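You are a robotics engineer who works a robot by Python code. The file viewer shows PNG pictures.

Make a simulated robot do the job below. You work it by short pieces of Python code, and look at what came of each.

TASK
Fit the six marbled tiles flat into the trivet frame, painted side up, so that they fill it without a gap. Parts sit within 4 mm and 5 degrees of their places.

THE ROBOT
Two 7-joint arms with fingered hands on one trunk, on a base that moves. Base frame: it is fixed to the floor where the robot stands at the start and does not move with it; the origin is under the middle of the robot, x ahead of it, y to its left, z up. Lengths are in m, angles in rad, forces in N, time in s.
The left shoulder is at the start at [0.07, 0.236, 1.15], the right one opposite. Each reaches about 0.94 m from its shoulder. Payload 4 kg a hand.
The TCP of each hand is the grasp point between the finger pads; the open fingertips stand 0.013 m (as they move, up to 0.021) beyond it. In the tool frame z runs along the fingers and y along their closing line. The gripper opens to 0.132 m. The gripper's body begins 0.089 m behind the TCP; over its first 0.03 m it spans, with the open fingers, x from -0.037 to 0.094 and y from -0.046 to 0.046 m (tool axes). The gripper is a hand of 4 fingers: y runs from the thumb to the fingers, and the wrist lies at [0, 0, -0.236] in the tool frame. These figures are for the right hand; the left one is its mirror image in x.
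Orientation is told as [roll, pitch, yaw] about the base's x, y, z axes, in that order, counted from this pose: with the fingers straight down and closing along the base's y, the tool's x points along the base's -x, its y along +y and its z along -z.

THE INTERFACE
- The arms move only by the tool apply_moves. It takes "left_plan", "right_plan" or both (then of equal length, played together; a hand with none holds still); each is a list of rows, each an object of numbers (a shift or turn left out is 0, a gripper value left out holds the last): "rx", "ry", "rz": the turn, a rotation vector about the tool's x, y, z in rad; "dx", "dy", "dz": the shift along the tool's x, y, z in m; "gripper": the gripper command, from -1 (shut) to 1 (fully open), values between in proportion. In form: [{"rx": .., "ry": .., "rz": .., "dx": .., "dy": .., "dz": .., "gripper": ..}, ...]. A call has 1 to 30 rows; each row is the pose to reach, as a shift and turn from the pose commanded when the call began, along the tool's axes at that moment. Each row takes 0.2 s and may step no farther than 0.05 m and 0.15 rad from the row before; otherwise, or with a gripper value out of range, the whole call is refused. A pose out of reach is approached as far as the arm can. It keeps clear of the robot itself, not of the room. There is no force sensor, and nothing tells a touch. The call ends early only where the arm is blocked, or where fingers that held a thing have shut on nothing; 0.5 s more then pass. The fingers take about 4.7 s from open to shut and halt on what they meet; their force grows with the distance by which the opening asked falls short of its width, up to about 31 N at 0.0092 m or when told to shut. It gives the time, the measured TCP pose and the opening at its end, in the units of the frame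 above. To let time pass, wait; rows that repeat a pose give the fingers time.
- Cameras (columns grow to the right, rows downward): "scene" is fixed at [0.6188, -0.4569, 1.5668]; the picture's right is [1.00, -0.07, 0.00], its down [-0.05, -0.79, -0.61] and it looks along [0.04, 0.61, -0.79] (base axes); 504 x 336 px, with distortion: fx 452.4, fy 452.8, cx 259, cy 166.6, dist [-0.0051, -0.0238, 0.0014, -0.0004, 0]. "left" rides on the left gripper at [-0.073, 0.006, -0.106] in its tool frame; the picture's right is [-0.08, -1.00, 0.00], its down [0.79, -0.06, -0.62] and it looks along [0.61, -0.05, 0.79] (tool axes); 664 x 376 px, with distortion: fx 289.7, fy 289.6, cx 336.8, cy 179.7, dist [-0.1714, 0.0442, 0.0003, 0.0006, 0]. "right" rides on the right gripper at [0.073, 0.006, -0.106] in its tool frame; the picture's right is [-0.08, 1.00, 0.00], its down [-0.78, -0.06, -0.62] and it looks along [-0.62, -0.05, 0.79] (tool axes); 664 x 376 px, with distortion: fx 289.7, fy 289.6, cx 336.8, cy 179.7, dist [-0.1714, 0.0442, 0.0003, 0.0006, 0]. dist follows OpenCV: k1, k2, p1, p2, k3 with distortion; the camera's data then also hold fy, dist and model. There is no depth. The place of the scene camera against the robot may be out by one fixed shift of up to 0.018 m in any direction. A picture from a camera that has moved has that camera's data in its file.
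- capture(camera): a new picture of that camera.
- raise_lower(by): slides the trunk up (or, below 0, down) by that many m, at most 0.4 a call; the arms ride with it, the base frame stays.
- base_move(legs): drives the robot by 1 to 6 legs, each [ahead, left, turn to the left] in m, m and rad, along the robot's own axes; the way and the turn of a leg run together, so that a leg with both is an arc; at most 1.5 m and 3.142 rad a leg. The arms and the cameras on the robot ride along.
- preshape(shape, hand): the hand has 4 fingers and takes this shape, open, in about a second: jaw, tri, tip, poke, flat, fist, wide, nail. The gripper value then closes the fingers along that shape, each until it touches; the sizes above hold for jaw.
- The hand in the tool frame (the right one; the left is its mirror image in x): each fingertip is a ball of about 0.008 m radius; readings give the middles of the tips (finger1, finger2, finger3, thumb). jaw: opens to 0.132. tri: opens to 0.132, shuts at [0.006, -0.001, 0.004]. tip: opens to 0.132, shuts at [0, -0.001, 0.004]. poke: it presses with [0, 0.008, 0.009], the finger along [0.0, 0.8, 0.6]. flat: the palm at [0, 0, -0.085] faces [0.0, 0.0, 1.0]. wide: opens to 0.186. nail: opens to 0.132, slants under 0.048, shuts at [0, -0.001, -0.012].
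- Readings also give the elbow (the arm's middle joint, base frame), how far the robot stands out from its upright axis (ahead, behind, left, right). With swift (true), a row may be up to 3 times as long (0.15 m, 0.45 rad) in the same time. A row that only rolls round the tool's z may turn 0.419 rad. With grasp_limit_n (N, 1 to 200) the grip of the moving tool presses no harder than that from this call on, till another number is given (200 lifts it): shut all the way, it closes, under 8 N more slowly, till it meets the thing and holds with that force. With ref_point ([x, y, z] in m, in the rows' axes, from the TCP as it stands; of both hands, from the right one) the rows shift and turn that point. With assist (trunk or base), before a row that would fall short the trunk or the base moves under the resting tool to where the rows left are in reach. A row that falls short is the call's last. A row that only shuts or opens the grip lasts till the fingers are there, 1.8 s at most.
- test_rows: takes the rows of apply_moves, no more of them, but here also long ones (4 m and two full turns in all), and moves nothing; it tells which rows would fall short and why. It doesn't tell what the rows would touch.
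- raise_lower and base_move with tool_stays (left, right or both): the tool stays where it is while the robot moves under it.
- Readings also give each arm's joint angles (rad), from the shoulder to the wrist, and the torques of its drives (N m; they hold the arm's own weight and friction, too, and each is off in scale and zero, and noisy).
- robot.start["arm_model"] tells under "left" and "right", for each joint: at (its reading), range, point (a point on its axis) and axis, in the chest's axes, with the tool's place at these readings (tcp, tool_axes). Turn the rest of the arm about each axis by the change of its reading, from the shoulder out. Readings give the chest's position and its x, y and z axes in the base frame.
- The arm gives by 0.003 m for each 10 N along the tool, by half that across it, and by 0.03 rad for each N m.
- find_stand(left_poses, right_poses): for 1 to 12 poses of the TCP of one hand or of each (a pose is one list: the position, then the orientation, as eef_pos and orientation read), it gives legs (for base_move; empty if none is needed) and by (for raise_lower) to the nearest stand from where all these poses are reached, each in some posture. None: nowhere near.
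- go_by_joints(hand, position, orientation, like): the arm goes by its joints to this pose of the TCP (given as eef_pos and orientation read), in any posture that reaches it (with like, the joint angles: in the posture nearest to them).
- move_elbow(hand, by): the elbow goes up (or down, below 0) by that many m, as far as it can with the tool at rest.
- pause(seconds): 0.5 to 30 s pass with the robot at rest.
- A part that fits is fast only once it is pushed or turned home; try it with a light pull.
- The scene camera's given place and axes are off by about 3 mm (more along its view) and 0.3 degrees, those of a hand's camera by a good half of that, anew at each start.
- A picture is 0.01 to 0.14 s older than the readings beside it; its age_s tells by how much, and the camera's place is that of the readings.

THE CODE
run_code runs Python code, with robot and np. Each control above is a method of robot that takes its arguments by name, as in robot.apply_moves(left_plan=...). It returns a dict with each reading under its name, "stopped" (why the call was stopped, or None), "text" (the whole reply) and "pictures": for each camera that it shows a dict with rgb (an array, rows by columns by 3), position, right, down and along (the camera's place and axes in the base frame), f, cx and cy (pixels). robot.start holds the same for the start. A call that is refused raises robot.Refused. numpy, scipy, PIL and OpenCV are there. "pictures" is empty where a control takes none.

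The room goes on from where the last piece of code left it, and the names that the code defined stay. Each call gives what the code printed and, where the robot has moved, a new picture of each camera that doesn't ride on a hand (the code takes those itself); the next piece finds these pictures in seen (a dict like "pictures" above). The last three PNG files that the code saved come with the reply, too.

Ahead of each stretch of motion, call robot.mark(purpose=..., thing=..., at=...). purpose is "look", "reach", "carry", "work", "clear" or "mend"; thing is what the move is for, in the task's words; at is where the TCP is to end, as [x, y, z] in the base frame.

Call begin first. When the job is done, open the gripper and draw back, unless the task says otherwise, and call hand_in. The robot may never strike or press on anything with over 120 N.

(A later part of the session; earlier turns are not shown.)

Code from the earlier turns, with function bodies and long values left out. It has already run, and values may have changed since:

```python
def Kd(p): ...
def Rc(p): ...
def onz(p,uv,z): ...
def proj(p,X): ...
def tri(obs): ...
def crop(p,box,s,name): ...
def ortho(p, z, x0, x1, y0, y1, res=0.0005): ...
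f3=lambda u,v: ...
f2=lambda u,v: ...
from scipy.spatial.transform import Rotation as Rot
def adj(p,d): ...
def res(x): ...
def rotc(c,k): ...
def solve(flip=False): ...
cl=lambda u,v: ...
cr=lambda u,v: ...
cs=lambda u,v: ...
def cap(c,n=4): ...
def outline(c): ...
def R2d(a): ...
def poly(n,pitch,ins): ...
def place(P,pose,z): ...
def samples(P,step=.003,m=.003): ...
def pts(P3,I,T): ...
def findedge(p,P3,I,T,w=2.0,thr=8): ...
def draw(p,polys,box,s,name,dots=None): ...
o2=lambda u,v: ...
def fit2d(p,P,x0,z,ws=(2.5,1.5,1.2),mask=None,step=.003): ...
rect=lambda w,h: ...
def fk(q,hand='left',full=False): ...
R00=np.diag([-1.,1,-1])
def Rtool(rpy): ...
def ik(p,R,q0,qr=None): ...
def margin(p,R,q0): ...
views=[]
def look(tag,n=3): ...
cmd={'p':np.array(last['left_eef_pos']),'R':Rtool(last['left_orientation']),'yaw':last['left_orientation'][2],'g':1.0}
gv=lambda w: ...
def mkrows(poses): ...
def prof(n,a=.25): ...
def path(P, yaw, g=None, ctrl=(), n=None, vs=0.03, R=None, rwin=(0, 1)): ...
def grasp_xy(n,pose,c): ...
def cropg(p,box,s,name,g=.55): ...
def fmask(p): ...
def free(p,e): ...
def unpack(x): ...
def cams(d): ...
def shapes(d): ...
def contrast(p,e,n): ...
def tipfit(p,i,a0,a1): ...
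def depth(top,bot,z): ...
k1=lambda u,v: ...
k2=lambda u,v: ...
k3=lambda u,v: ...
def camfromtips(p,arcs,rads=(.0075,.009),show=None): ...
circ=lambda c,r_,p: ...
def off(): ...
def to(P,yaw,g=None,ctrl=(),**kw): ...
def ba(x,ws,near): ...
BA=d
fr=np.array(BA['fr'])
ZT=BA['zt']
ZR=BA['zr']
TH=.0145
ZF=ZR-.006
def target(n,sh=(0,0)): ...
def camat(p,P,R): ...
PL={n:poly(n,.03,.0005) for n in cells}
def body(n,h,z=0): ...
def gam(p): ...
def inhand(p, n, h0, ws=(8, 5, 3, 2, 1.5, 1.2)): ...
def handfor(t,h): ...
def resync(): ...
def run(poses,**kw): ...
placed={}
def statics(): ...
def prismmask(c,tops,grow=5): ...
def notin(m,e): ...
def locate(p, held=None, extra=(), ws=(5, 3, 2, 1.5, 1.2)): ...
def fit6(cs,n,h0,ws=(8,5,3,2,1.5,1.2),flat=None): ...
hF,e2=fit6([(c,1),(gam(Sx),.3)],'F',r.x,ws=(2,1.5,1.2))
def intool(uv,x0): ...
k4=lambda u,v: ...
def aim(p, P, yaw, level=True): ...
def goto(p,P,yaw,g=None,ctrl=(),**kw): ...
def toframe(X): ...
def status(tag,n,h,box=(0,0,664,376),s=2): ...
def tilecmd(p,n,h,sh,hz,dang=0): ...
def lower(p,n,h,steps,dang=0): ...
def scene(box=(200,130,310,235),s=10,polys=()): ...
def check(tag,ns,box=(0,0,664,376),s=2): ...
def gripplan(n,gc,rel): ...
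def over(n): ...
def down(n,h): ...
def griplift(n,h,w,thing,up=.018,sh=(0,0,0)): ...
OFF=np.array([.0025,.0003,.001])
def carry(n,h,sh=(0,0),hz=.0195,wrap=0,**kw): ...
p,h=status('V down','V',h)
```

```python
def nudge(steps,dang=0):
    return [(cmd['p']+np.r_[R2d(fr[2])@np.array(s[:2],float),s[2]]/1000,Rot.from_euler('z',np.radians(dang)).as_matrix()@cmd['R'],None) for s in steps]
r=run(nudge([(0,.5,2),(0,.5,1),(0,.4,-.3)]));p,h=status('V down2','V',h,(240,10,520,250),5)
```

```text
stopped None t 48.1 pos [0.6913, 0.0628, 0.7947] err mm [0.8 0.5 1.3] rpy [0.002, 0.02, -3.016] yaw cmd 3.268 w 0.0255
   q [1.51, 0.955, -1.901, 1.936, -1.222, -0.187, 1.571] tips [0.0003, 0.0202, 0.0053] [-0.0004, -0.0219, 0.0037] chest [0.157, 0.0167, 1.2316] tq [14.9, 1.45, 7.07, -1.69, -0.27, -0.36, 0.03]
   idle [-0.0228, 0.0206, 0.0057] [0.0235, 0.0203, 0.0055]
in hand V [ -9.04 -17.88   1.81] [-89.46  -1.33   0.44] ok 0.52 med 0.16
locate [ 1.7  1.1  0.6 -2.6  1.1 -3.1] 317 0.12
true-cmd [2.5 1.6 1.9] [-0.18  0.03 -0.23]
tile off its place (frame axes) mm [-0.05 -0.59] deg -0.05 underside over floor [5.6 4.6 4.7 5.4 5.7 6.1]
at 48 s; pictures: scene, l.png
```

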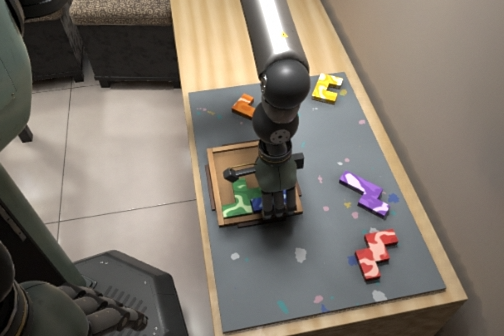

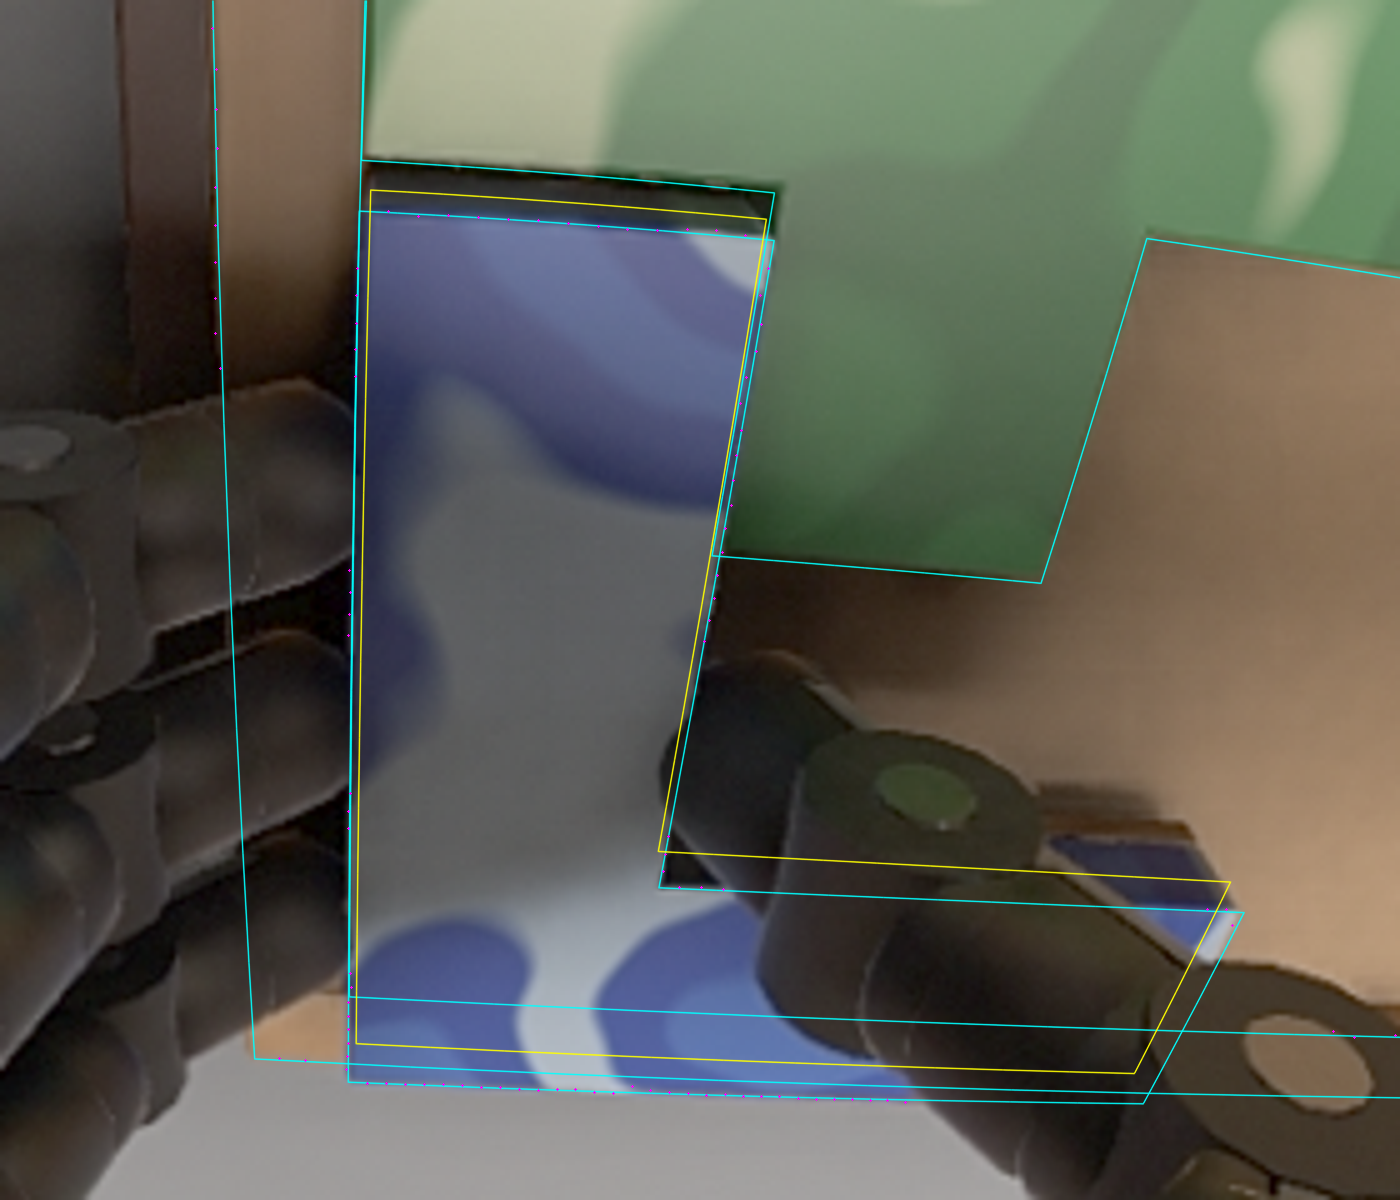

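```python
print([(i,v['tag']) for i,v in enumerate(views)])
def lin(p):
    if 'l_' not in p: p['l_']=255*(p['fl']/255)**1.5*1.5
    q=dict(p);q['fl']=p['l_'];return q
def sides(p,held=None,extra=(),tiles=''):
    # offsets (mm, outward) of each frame edge from the model, as this view sees them
    c=camat(lin(p),p['P'],p['R']);occ=[place(PL[n],placed[n],ZF+TH) for n in tiles]+list(extra)
    m=prismmask(c,occ,9);o=[]
    for Q,z in [(place(rect(*BA['fo']),fr,ZR),ZR),(place(rect(*BA['fi']),fr,ZR),ZR),(place(rect(*BA['fi']),fr,ZF),ZF)]:
        I,T=samples(Q,.002);e,nn,ok=findedge(c,Q,I,T,2,4);ok&=free(p,e)&notin(m,e)
        D=toframe(onz(c,np.nan_to_num(e),z))[:,:2]-toframe(pts(Q,I,T))[:,:2];N=np.array([[0,-1],[1,0],[0,1],[-1,0]])
        o.append([(round(float(np.median(D[ok&(I==k)]@N[k])*1000),2),int((ok&(I==k)).sum())) if (ok&(I==k)).sum()>5 else None for k in range(4)])
    print(p['tag'],'S E N W');[print('   ',a,b) for a,b in zip(['outer','inner','floor'],o)]
for v in views:
    if v['tag'] in('F hover','over F2'): sides(v,extra=[body('F',hF)])
    if v['tag']=='F left': sides(v,tiles='F')
    if v['tag'] in('V hover','V down2'): sides(v,tiles='F',extra=[v['P']+body('V',h)@(v['R']@R00).T])
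v=[v for v in views if v['tag']=='V hover'][0];cropg(v,(250,0,400,110),9,'c.png',.45)
cropg(p,(250,0,420,140),9,'c2.png',.45)
Sx=scene((215,170,310,235),14)
```

```text
[(0, 'after base'), (1, 'over F'), (2, 'at F'), (3, 'F gripped'), (4, 'F lifted'), (5, 'F hover'), (6, 'over F2'), (7, 'F gripped2'), (8, 'F lifted2'), (9, 'F hover2'), (10, 'F down'), (11, 'F down2'), (12, 'F left'), (13, 'over V'), (14, 'at V'), (15, 'grip V'), (16, 'lift V'), (17, 'V hover'), (18, 'V hover2'), (19, 'V down'), (20, 'V down2')]
F hover S E N W
    outer [(0.22, 35), (0.06, 60), None, (0.12, 34)]
    inner [(-0.1, 31), (-0.06, 49), None, (-0.17, 30)]
    floor [(-0.3, 29), (-0.24, 48), None, (-0.49, 30)]
over F2 S E N W
    outer [(0.11, 85), (-0.05, 69), (0.05, 34), (0.55, 39)]
    inner [(-0.32, 73), (-0.24, 62), (-0.11, 32), (-0.0, 37)]
    floor [(-0.51, 73), (0.11, 17), (-0.46, 33), (-0.65, 39)]
F left S E N W
    outer [(0.36, 65), (0.07, 53), None, (-0.06, 38)]
    inner [(0.08, 25), (-0.14, 49), None, (-0.22, 32)]
    floor [(-0.09, 21), (-0.41, 50), None, (-0.42, 33)]
V hover S E N W
    outer [(0.09, 17), (0.39, 30), (-0.0, 44), None]
    inner [(0.31, 9), (-0.0, 30), (-0.09, 44), None]
    floor [None, (-0.23, 28), (-0.62, 48), None]
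V down2 S E N W
    outer [(-0.04, 15), (0.41, 26), (0.09, 33), None]
    inner [None, (0.09, 26), (-0.19, 33), None]
    floor [None, (-0.28, 28), (-0.8, 37), None]
at 48 s; pictures: c.png, c2.png, s.png
```

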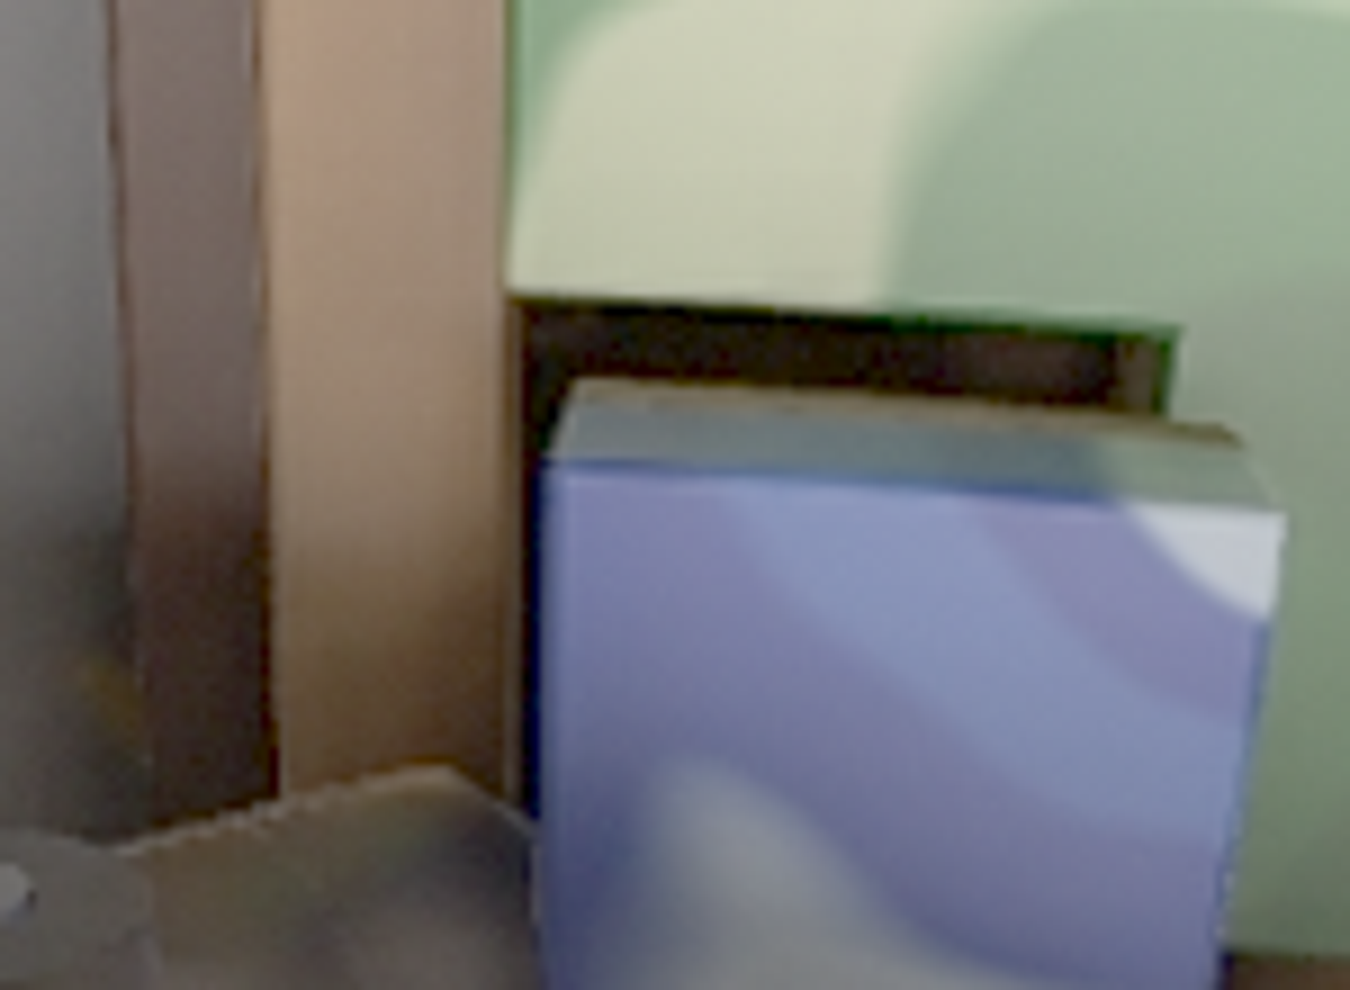

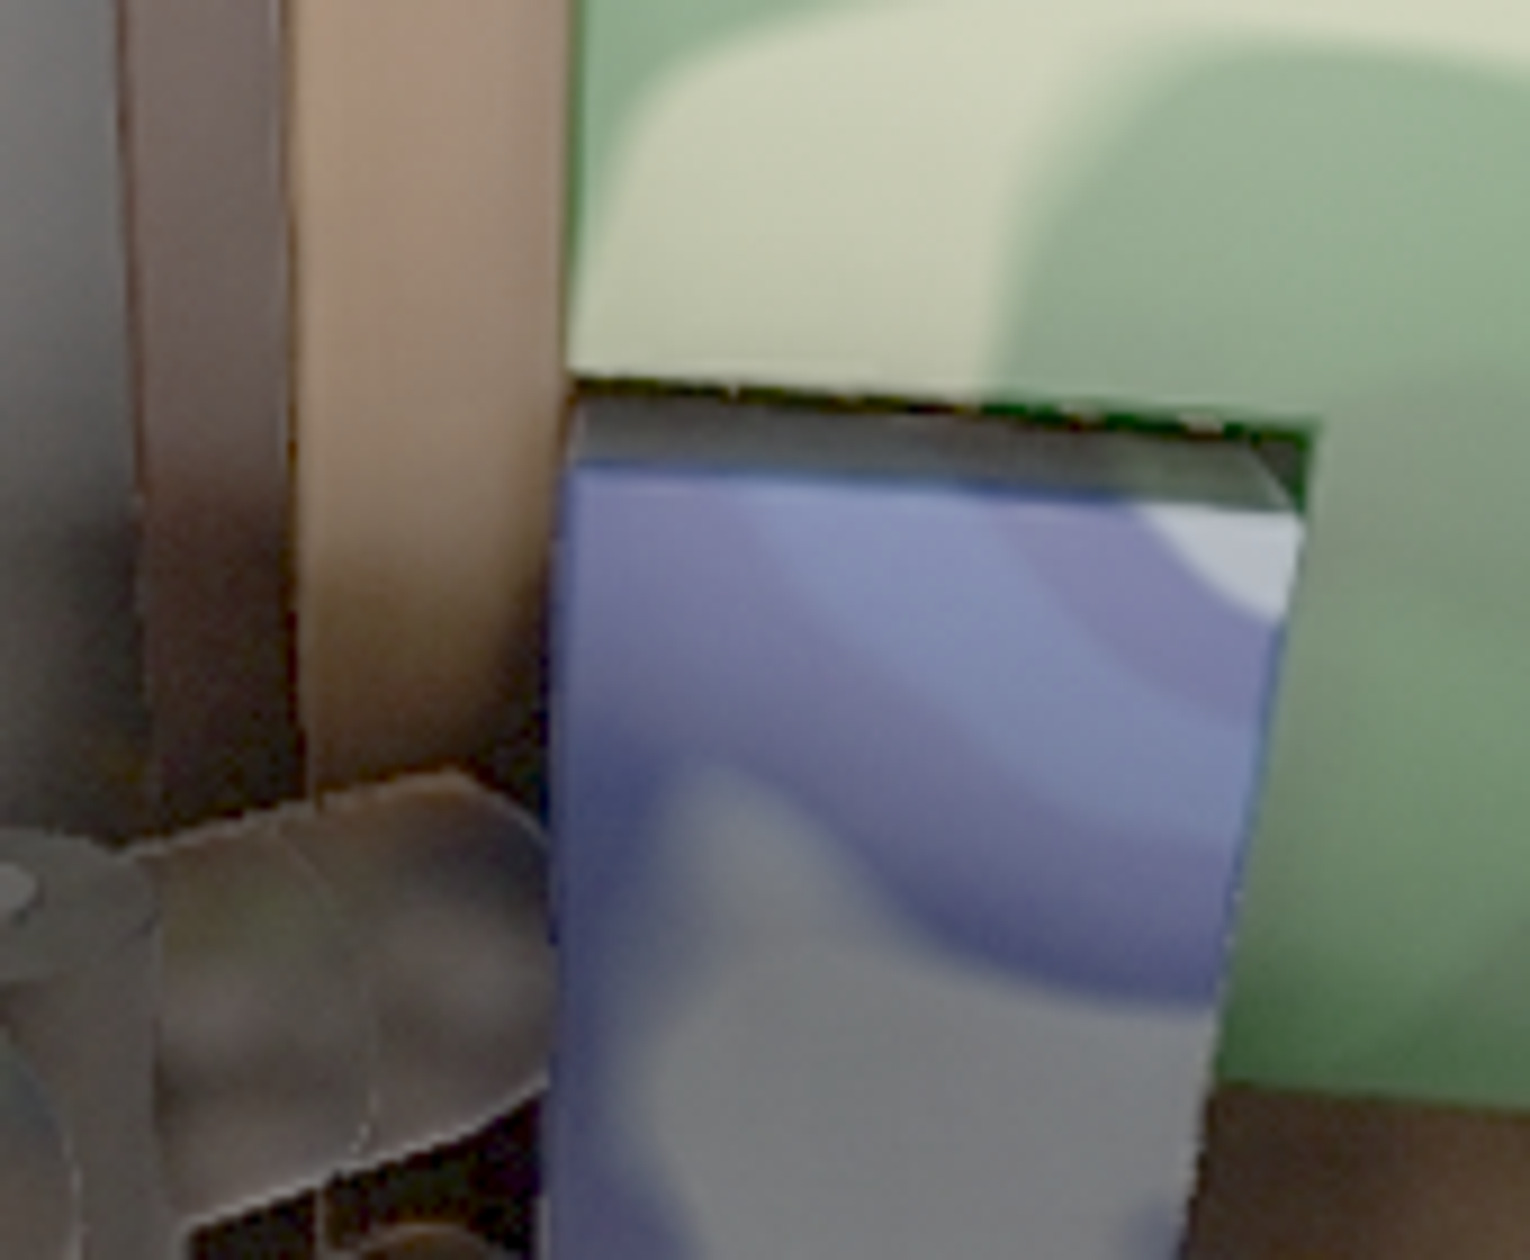

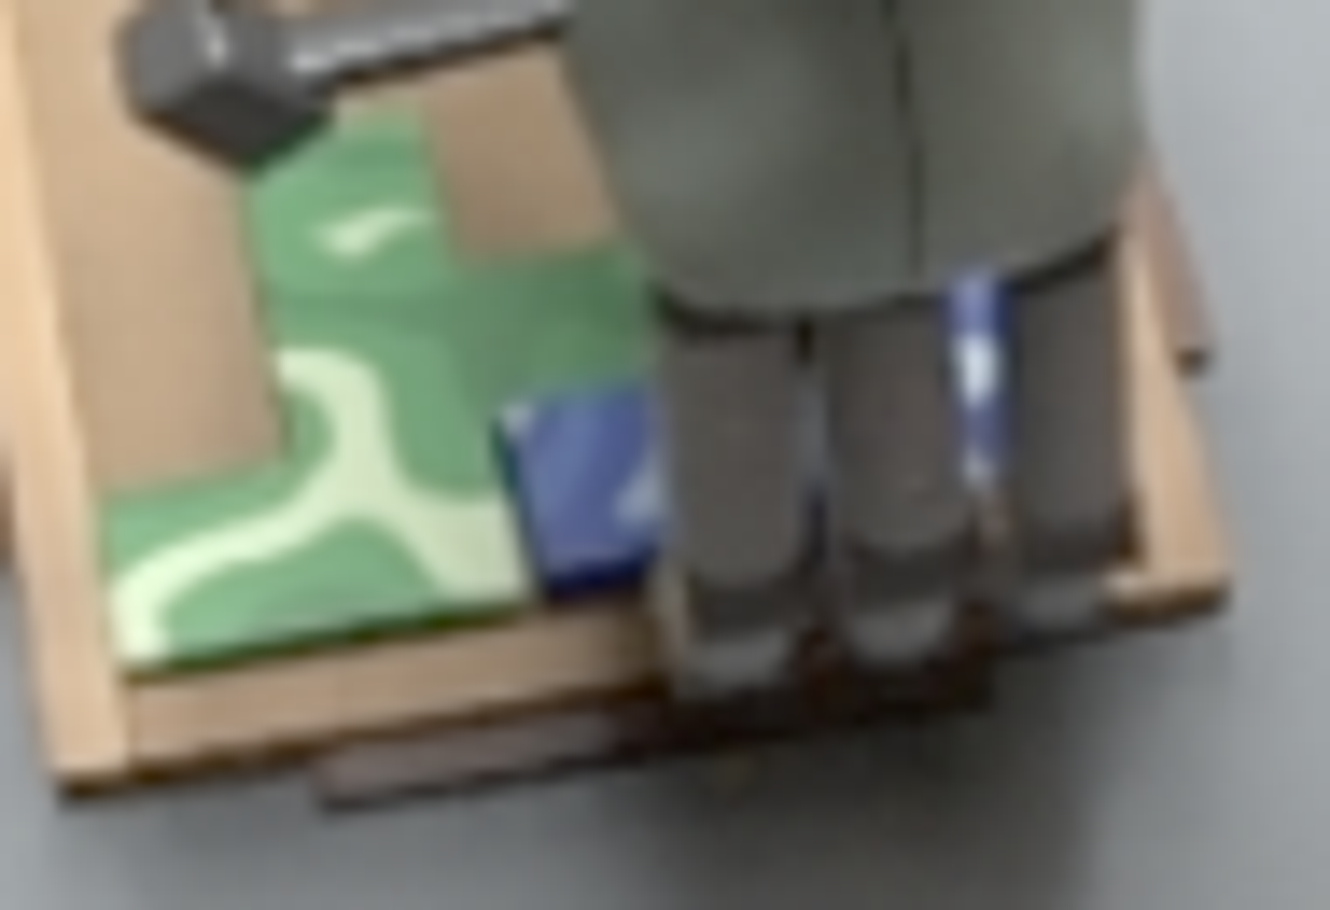

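```python
r=run(nudge([(.2,.5,2.8),(.3,.6,2.5),(.3,.6,1.2),(.3,.6,0)]));p,h=status('V down3','V',h,(240,10,520,250),5)
cropg(p,(250,0,420,140),9,'c2.png',.45)
```

```text
stopped None t 49.4 pos [0.6916, 0.061, 0.7957] err mm [ 0.8 -1.9  2.3] rpy [0.002, 0.022, -3.016] yaw cmd 3.268 w 0.0266
   q [1.508, 0.956, -1.901, 1.939, -1.223, -0.19, 1.574] tips [0.0003, 0.0202, 0.0053] [-0.0003, -0.0216, 0.0032] chest [0.1574, 0.0168, 1.2316] tq [14.66, 0.78, 7.17, -1.29, -0.13, -0.06, 0.07]
   idle [-0.0226, 0.0198, 0.0048] [0.0235, 0.0203, 0.0055]
in hand V [ -9.2  -17.61   1.86] [-89.5   -1.36   0.56] ok 0.58 med 0.18
locate [ 1.2  3.6 -0.6 -1.6  1.1 -1.9] 322 0.13
true-cmd [2.  1.7 1.7] [-0.11 -0.08 -0.17]
tile off its place (frame axes) mm [-0.04 -0.14] deg -0.03 underside over floor [5.6 4.4 4.5 5.3 5.5 5.9]
at 49 s; pictures: scene, l.png, c2.png
```

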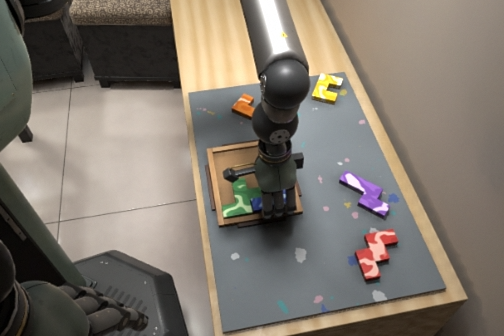

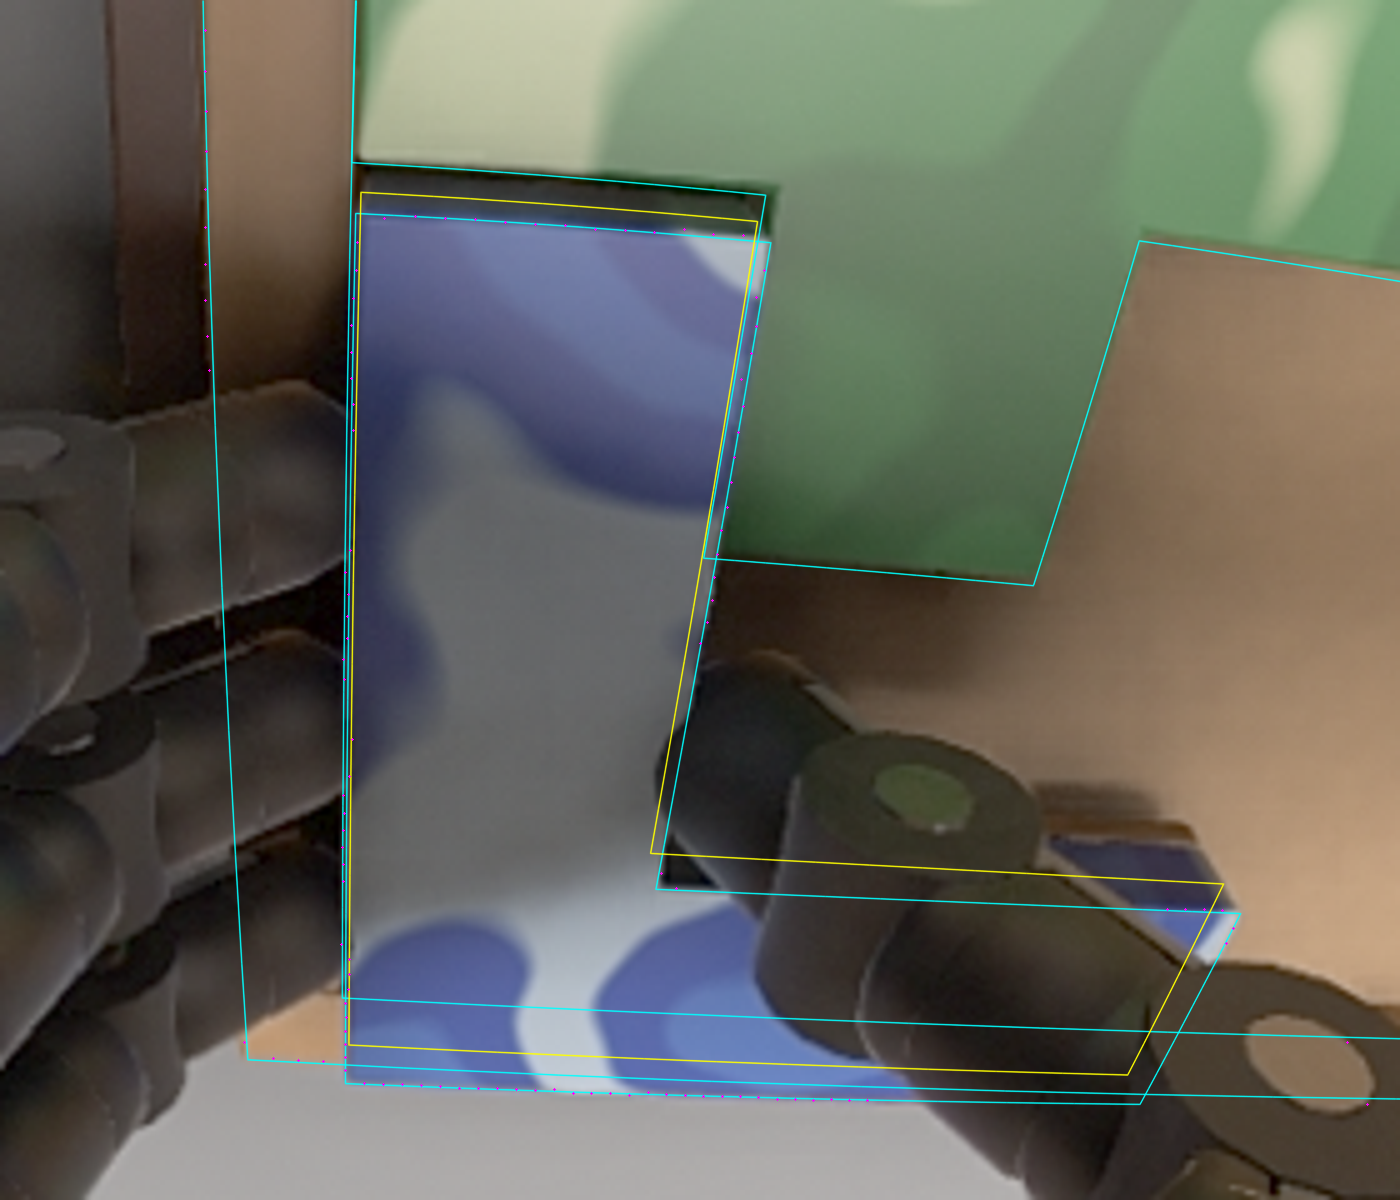

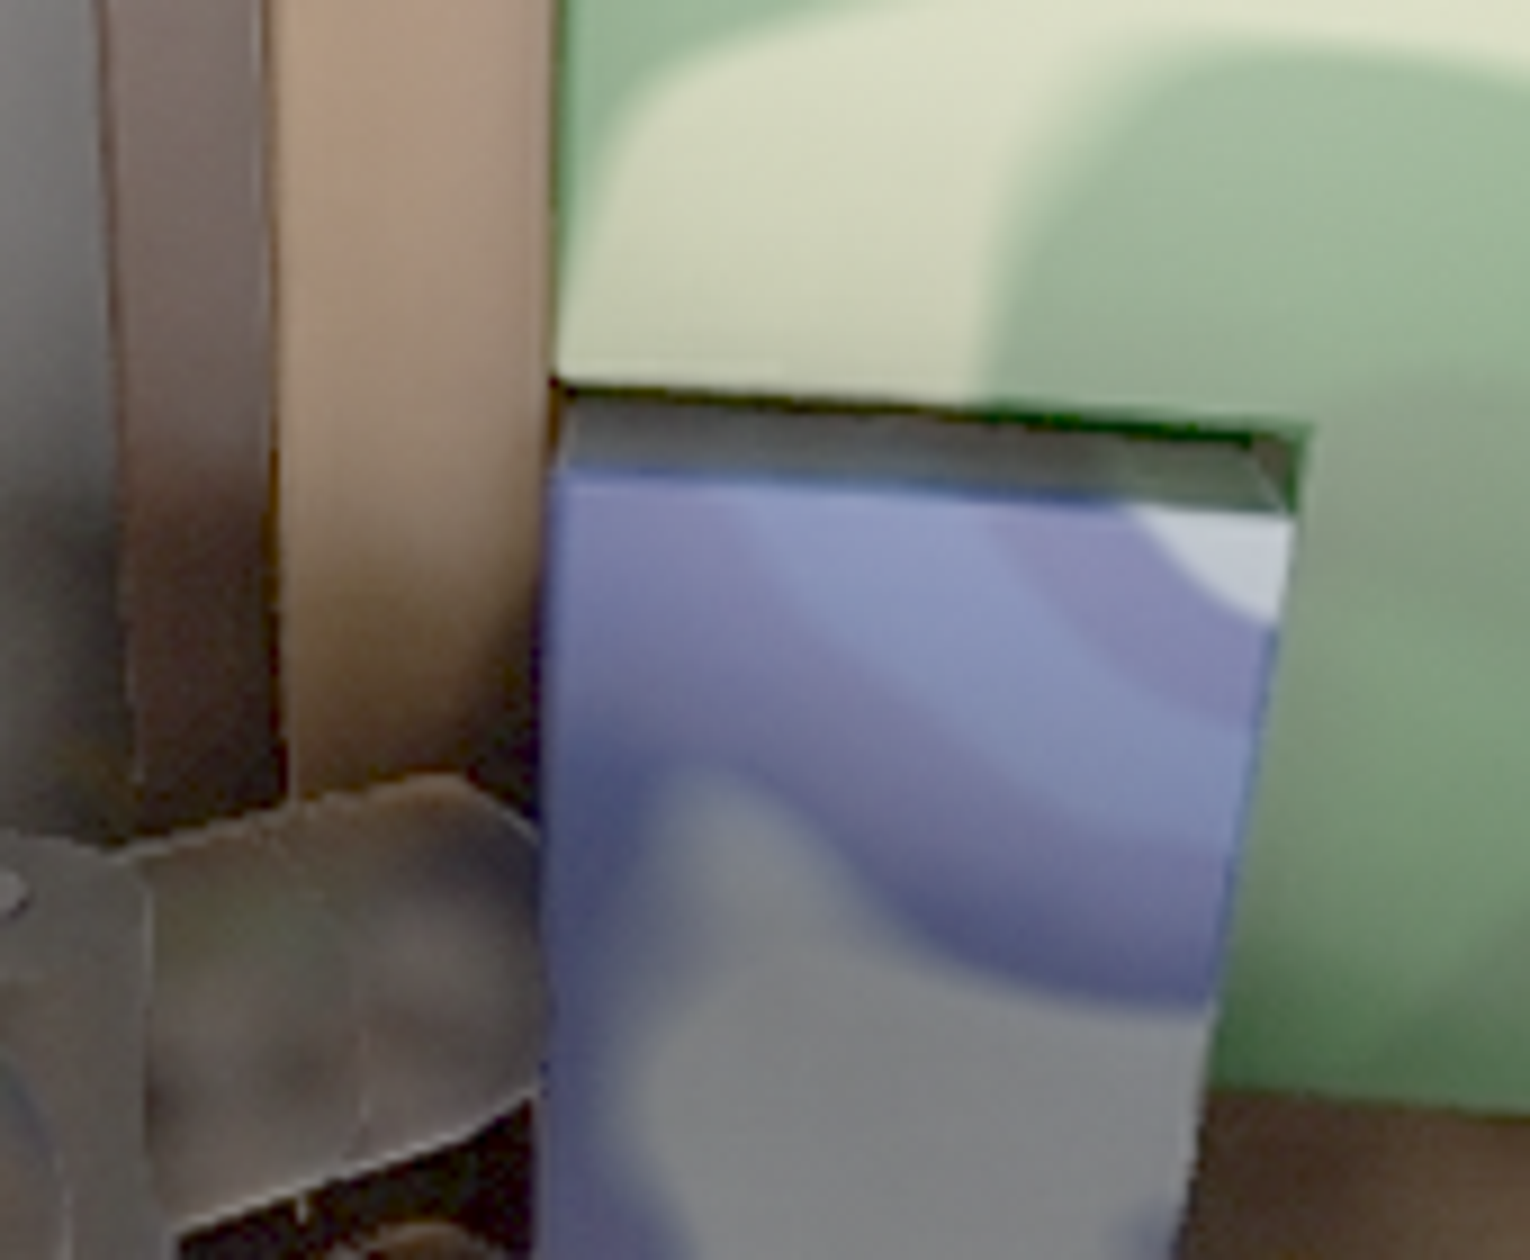

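```python
robot.mark(purpose='clear',thing='blue marbled tile',at=[float(cmd['p'][0]),float(cmd['p'][1]),0.82])
r=run([(cmd['p']+[0,0,.0012],cmd['R'],gv(.030)),(cmd['p']+[0,0,.0012],cmd['R'],gv(.036))])
placed['V']=target('V');p=check('V free','VF',(200,0,560,260),4)
```

```text
stopped None t 50.9 pos [0.6923, 0.0621, 0.7962] err mm [ 1.5 -0.8  1.6] rpy [-0.002, 0.02, -3.013] yaw cmd 3.268 w 0.035
   q [1.51, 0.958, -1.901, 1.943, -1.227, -0.192, 1.576] tips [-0.0008, 0.0258, 0.0048] [0.0009, -0.0272, 0.0049] chest [0.1578, 0.0169, 1.2315] tq [15.79, 0.89, 8.08, -0.51, -0.11, 0.03, 0.08]
   idle [-0.0228, 0.0256, 0.0044] [0.024, 0.0247, 0.0047]
locate [ 0.7  3.6 -0.9 -2.5 -1.4 -4. ] 336 0.13
true-cmd [2.2 2.8 0.7] [ 0.06 -0.08 -0.11]
fit6 V [0.6992 0.083  0.7915] [97.23  0.34 -0.86] [np.float64(0.61)] 0.18
  6dof V [-0.51 -0.15] -0.37 top over floor 14.2
  flat V [-1.  0.] 0.07 0.51 0.44
fit6 F [0.6261 0.0792 0.7928] [188.24   1.18  -0.41] [np.float64(0.52)] 0.15
  6dof F [-1.49 -0.16] 0.64 top over floor 15.5
  flat F [-1.33  0.38] 0.75 0.51 0.5
at 51 s; pictures: scene, l.png
```

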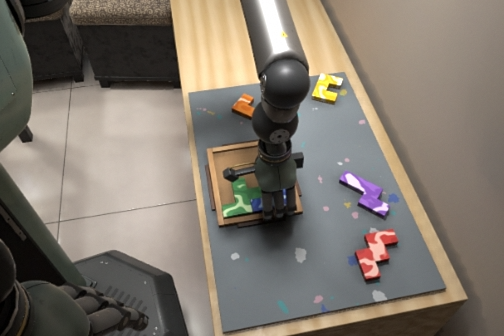

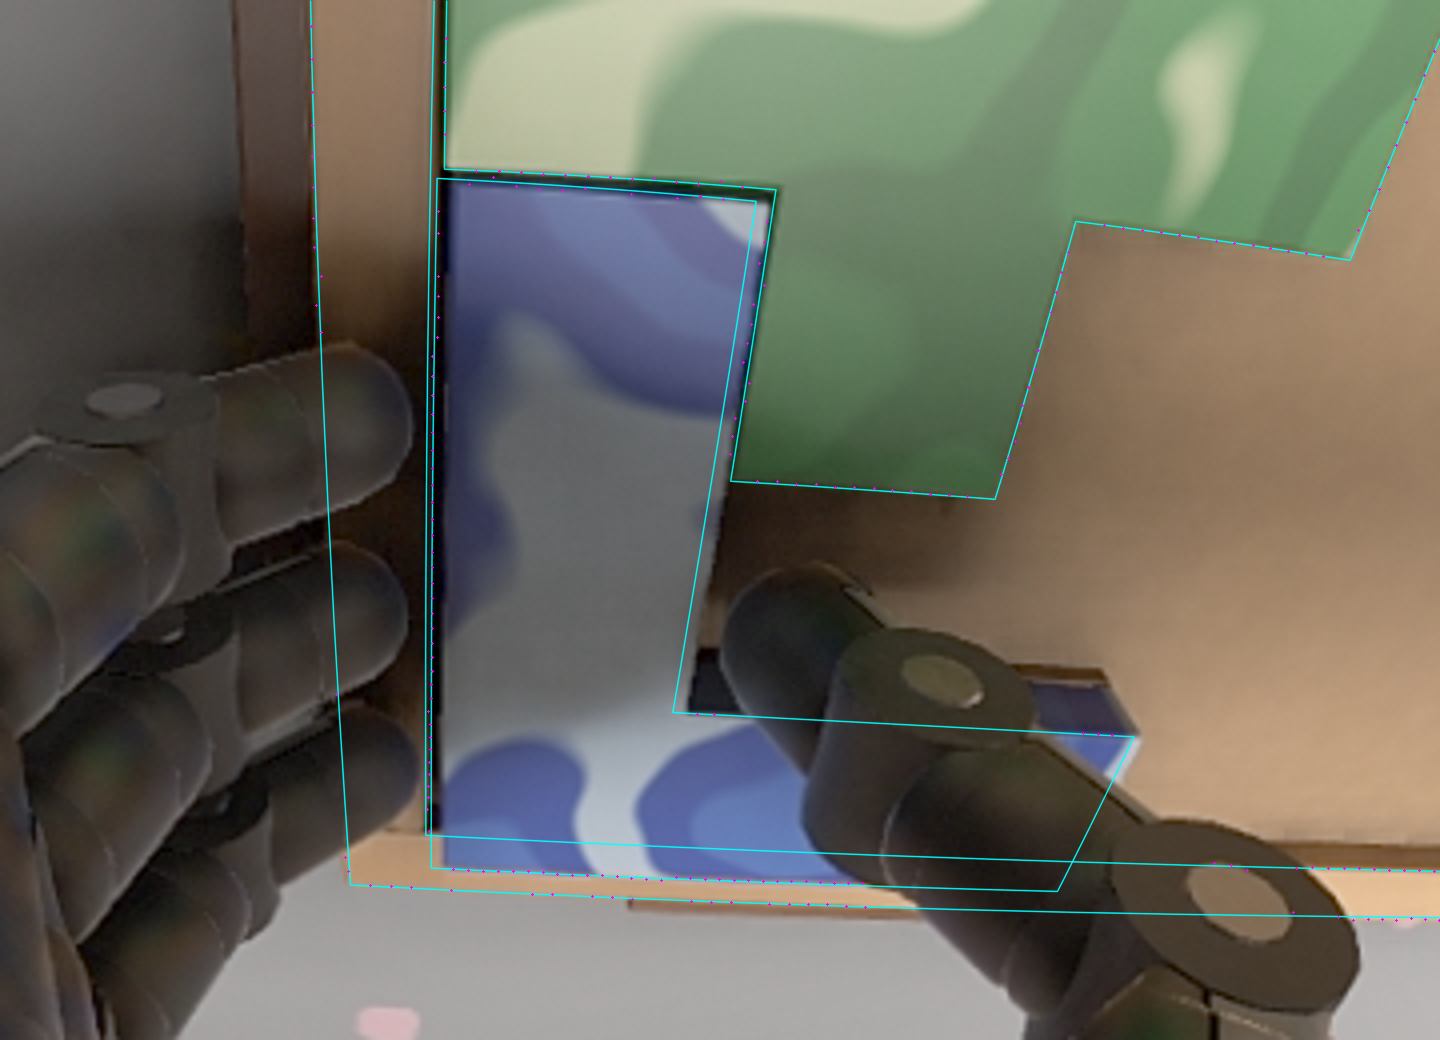

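```python
ps=nudge([(2,-1.5,.7),(4.5,-3.5,.7),(6.6,-5.5,.7),(6.8,-5.7,.7),(5.3,-4.2,3),(5,-4,10),(5,-4,20),(5,-4,28)])
robot.mark(purpose='work',thing='blue marbled tile',at=[*map(float,ps[3][0])])
r=run(ps)
placed['V']=target('V',(.001,-.001));p=check('V left','VF',(200,0,560,260),4)
```

```text
stopped None t 53.0 pos [0.6969, 0.0609, 0.8232] err mm [0.7 1.3 0.6] rpy [-0.002, 0.02, -3.013] yaw cmd 3.268 w 0.0361
   q [1.555, 0.969, -1.864, 1.965, -1.29, -0.148, 1.595] tips [-0.0003, 0.0254, 0.005] [0.0, -0.0286, 0.0038] chest [0.1578, 0.0168, 1.2315] tq [16.07, 0.73, 8.56, -0.63, -0.15, 0.1, 0.1]
   idle [-0.022, 0.0267, 0.0048] [0.0231, 0.027, 0.0055]
locate [ 0.7  3.   0.2 -3.4 -2.8 -4.9] 396 0.13
true-cmd [1.4 4.2 0.8] [ 0.   -0.16 -0.16]
fit6 V [0.7003 0.0832 0.7917] [97.33  0.56 -0.26] [np.float64(0.8)] 0.16
  6dof V [ 0.63 -0.04] -0.27 top over floor 14.5
  flat V [ 0.45 -0.06] -0.31 0.8 0.37
fit6 F [0.6262 0.0804 0.7921] [188.08   0.51  -1.07] [np.float64(0.47)] 0.11
  6dof F [-1.26  0.99] 0.48 top over floor 14.8
  flat F [-1.25  0.67] 0.81 0.46 0.36
at 53 s; pictures: scene, l.png
```

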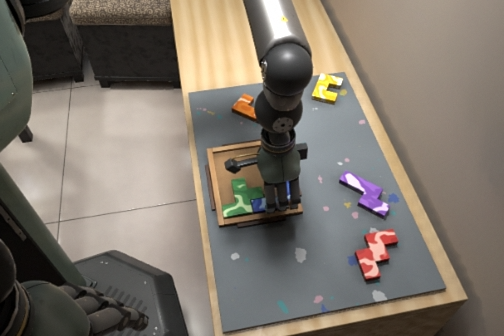

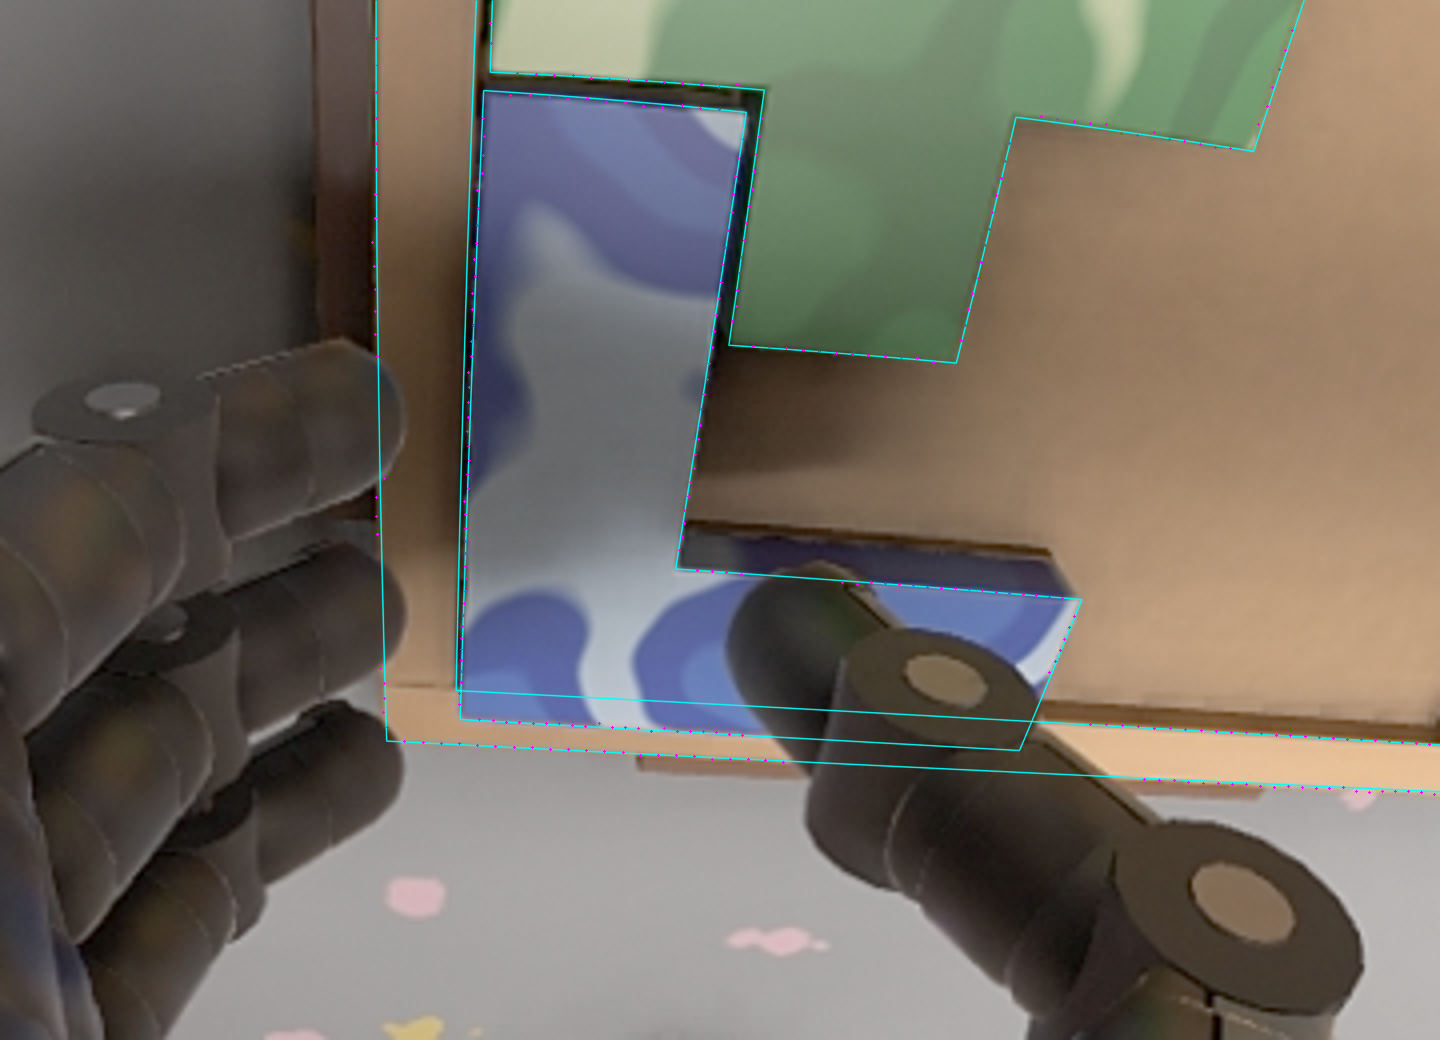

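```python
def reach(n,gc,rel,w,thing,zc=.85):
    g,yaw,h=gripplan(n,gc,rel)
    robot.mark(purpose='reach',thing=thing,at=[float(g[0]),float(g[1]),0.785])
    ps=path(np.r_[g,.813]-OFF,yaw,ctrl=[np.r_[cmd['p'][:2]*.9+g*.1,zc],np.r_[g,zc]]);ps=[(a,b,gv(w)) for a,b,_ in ps]
    t=robot.test_rows(left_plan=mkrows(ps));print(len(ps),round(np.degrees(yaw),1),t['text'][:100]);assert t['text'].startswith('every')
    run(ps);return over(n),g,yaw,h
p,g,yaw,h=reach('U',(.5,1),1.5*np.pi,.073,'yellow marbled tile')
```

```text
18 246.7 every row is in reach
left fingertips at the last pose, as now bent (base frame): [[0.872, 0.378, 0.
stopped None t 57.3 pos [0.8568, 0.4102, 0.8133] err mm [0.7 0.8 1.3] rpy [-0.003, 0.0, -1.975] yaw cmd 4.306 w 0.0718
   q [1.538, 1.312, -1.92, 1.086, -1.225, 0.168, 1.459] tips [-0.0001, 0.044, 0.0052] [0.0, -0.0464, 0.004] chest [0.1587, 0.0198, 1.2319] tq [12.83, 1.06, 7.35, -2.61, -0.03, -0.01, 0.03]
   idle [-0.0223, 0.0444, 0.0045] [0.0235, 0.0446, 0.0044]
locate [ 0.5  1.6 -0.6 -1.6  1.2 -0.9] 107 0.18
true-cmd [1.2 2.3 0.7] [-0.02  0.23  0.07]
fit6 U [0.8554 0.41   0.7862] [-23.3   -0.2    0.15] [np.float64(0.99)] 0.14
tile moved [ 0.   0.  -0.1] -0.02
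at 57 s; pictures: scene, l.png
```

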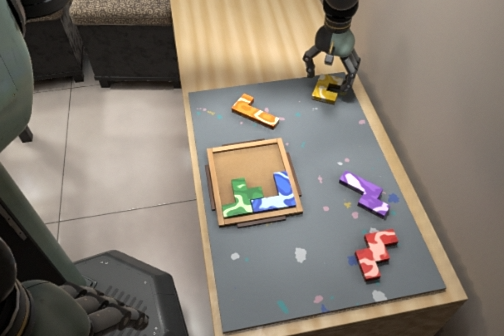

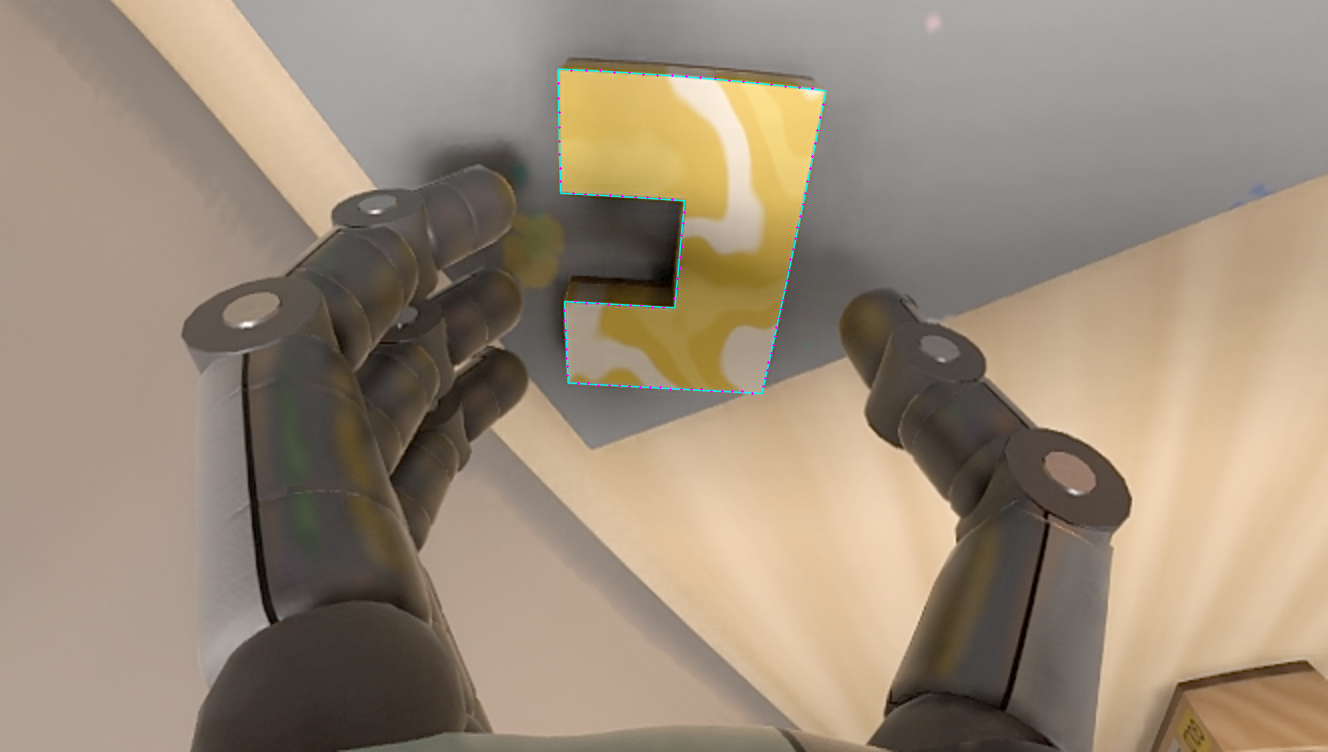

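```python
def scenecheck(ns):
    Sx=gam(adj(cap('scene',4),BA['sc']));tops=[]
    x2,e2,o,sd=fit2d(Sx,rect(*BA['fo']),fr,ZR,ws=(1.2,1));print('frame',((x2[:2]-fr[:2])*1000).round(2),np.degrees(x2[2]-fr[2]).round(2))
    draw(Sx,[place(PL[n],placed[n],ZF+TH) for n in ns],(200,130,310,235),9,'s.png')
scenecheck('FV')
r=run(goto(p,np.r_[g,ZT-.0004],yaw,n=4));p,h=down('U',h)
```

```text
frame [ 0.84 -0.83] -0.16
stopped None t 58.6 pos [0.8591, 0.407, 0.7875] err mm [ 1.7 -0.4  2.3] rpy [0.003, 0.001, -1.976] yaw cmd 4.305 w 0.0718
   q [1.464, 1.283, -1.922, 1.058, -1.148, 0.188, 1.477] tips [-0.0001, 0.044, 0.0052] [0.0, -0.0464, 0.004] chest [0.1589, 0.0197, 1.2319] tq [12.75, 2.71, 6.87, -3.31, 0.09, -0.05, 0.05]
   idle [-0.0223, 0.0444, 0.0045] [0.0235, 0.0446, 0.0044]
locate [ 0.4  2.6 -0.9 -1.   2.1 -0.1] 107 0.17
true-cmd [2.1 2.2 1.4] tile top over TCP -0.3 wanted [ 1. -3.  1.]
in hand U [ 1.28 -3.97 -0.32] [-2.7012e+02  8.0000e-02  4.3000e-01] ok 1.0 med 0.15
at 59 s; pictures: scene, s.png, l.png
```

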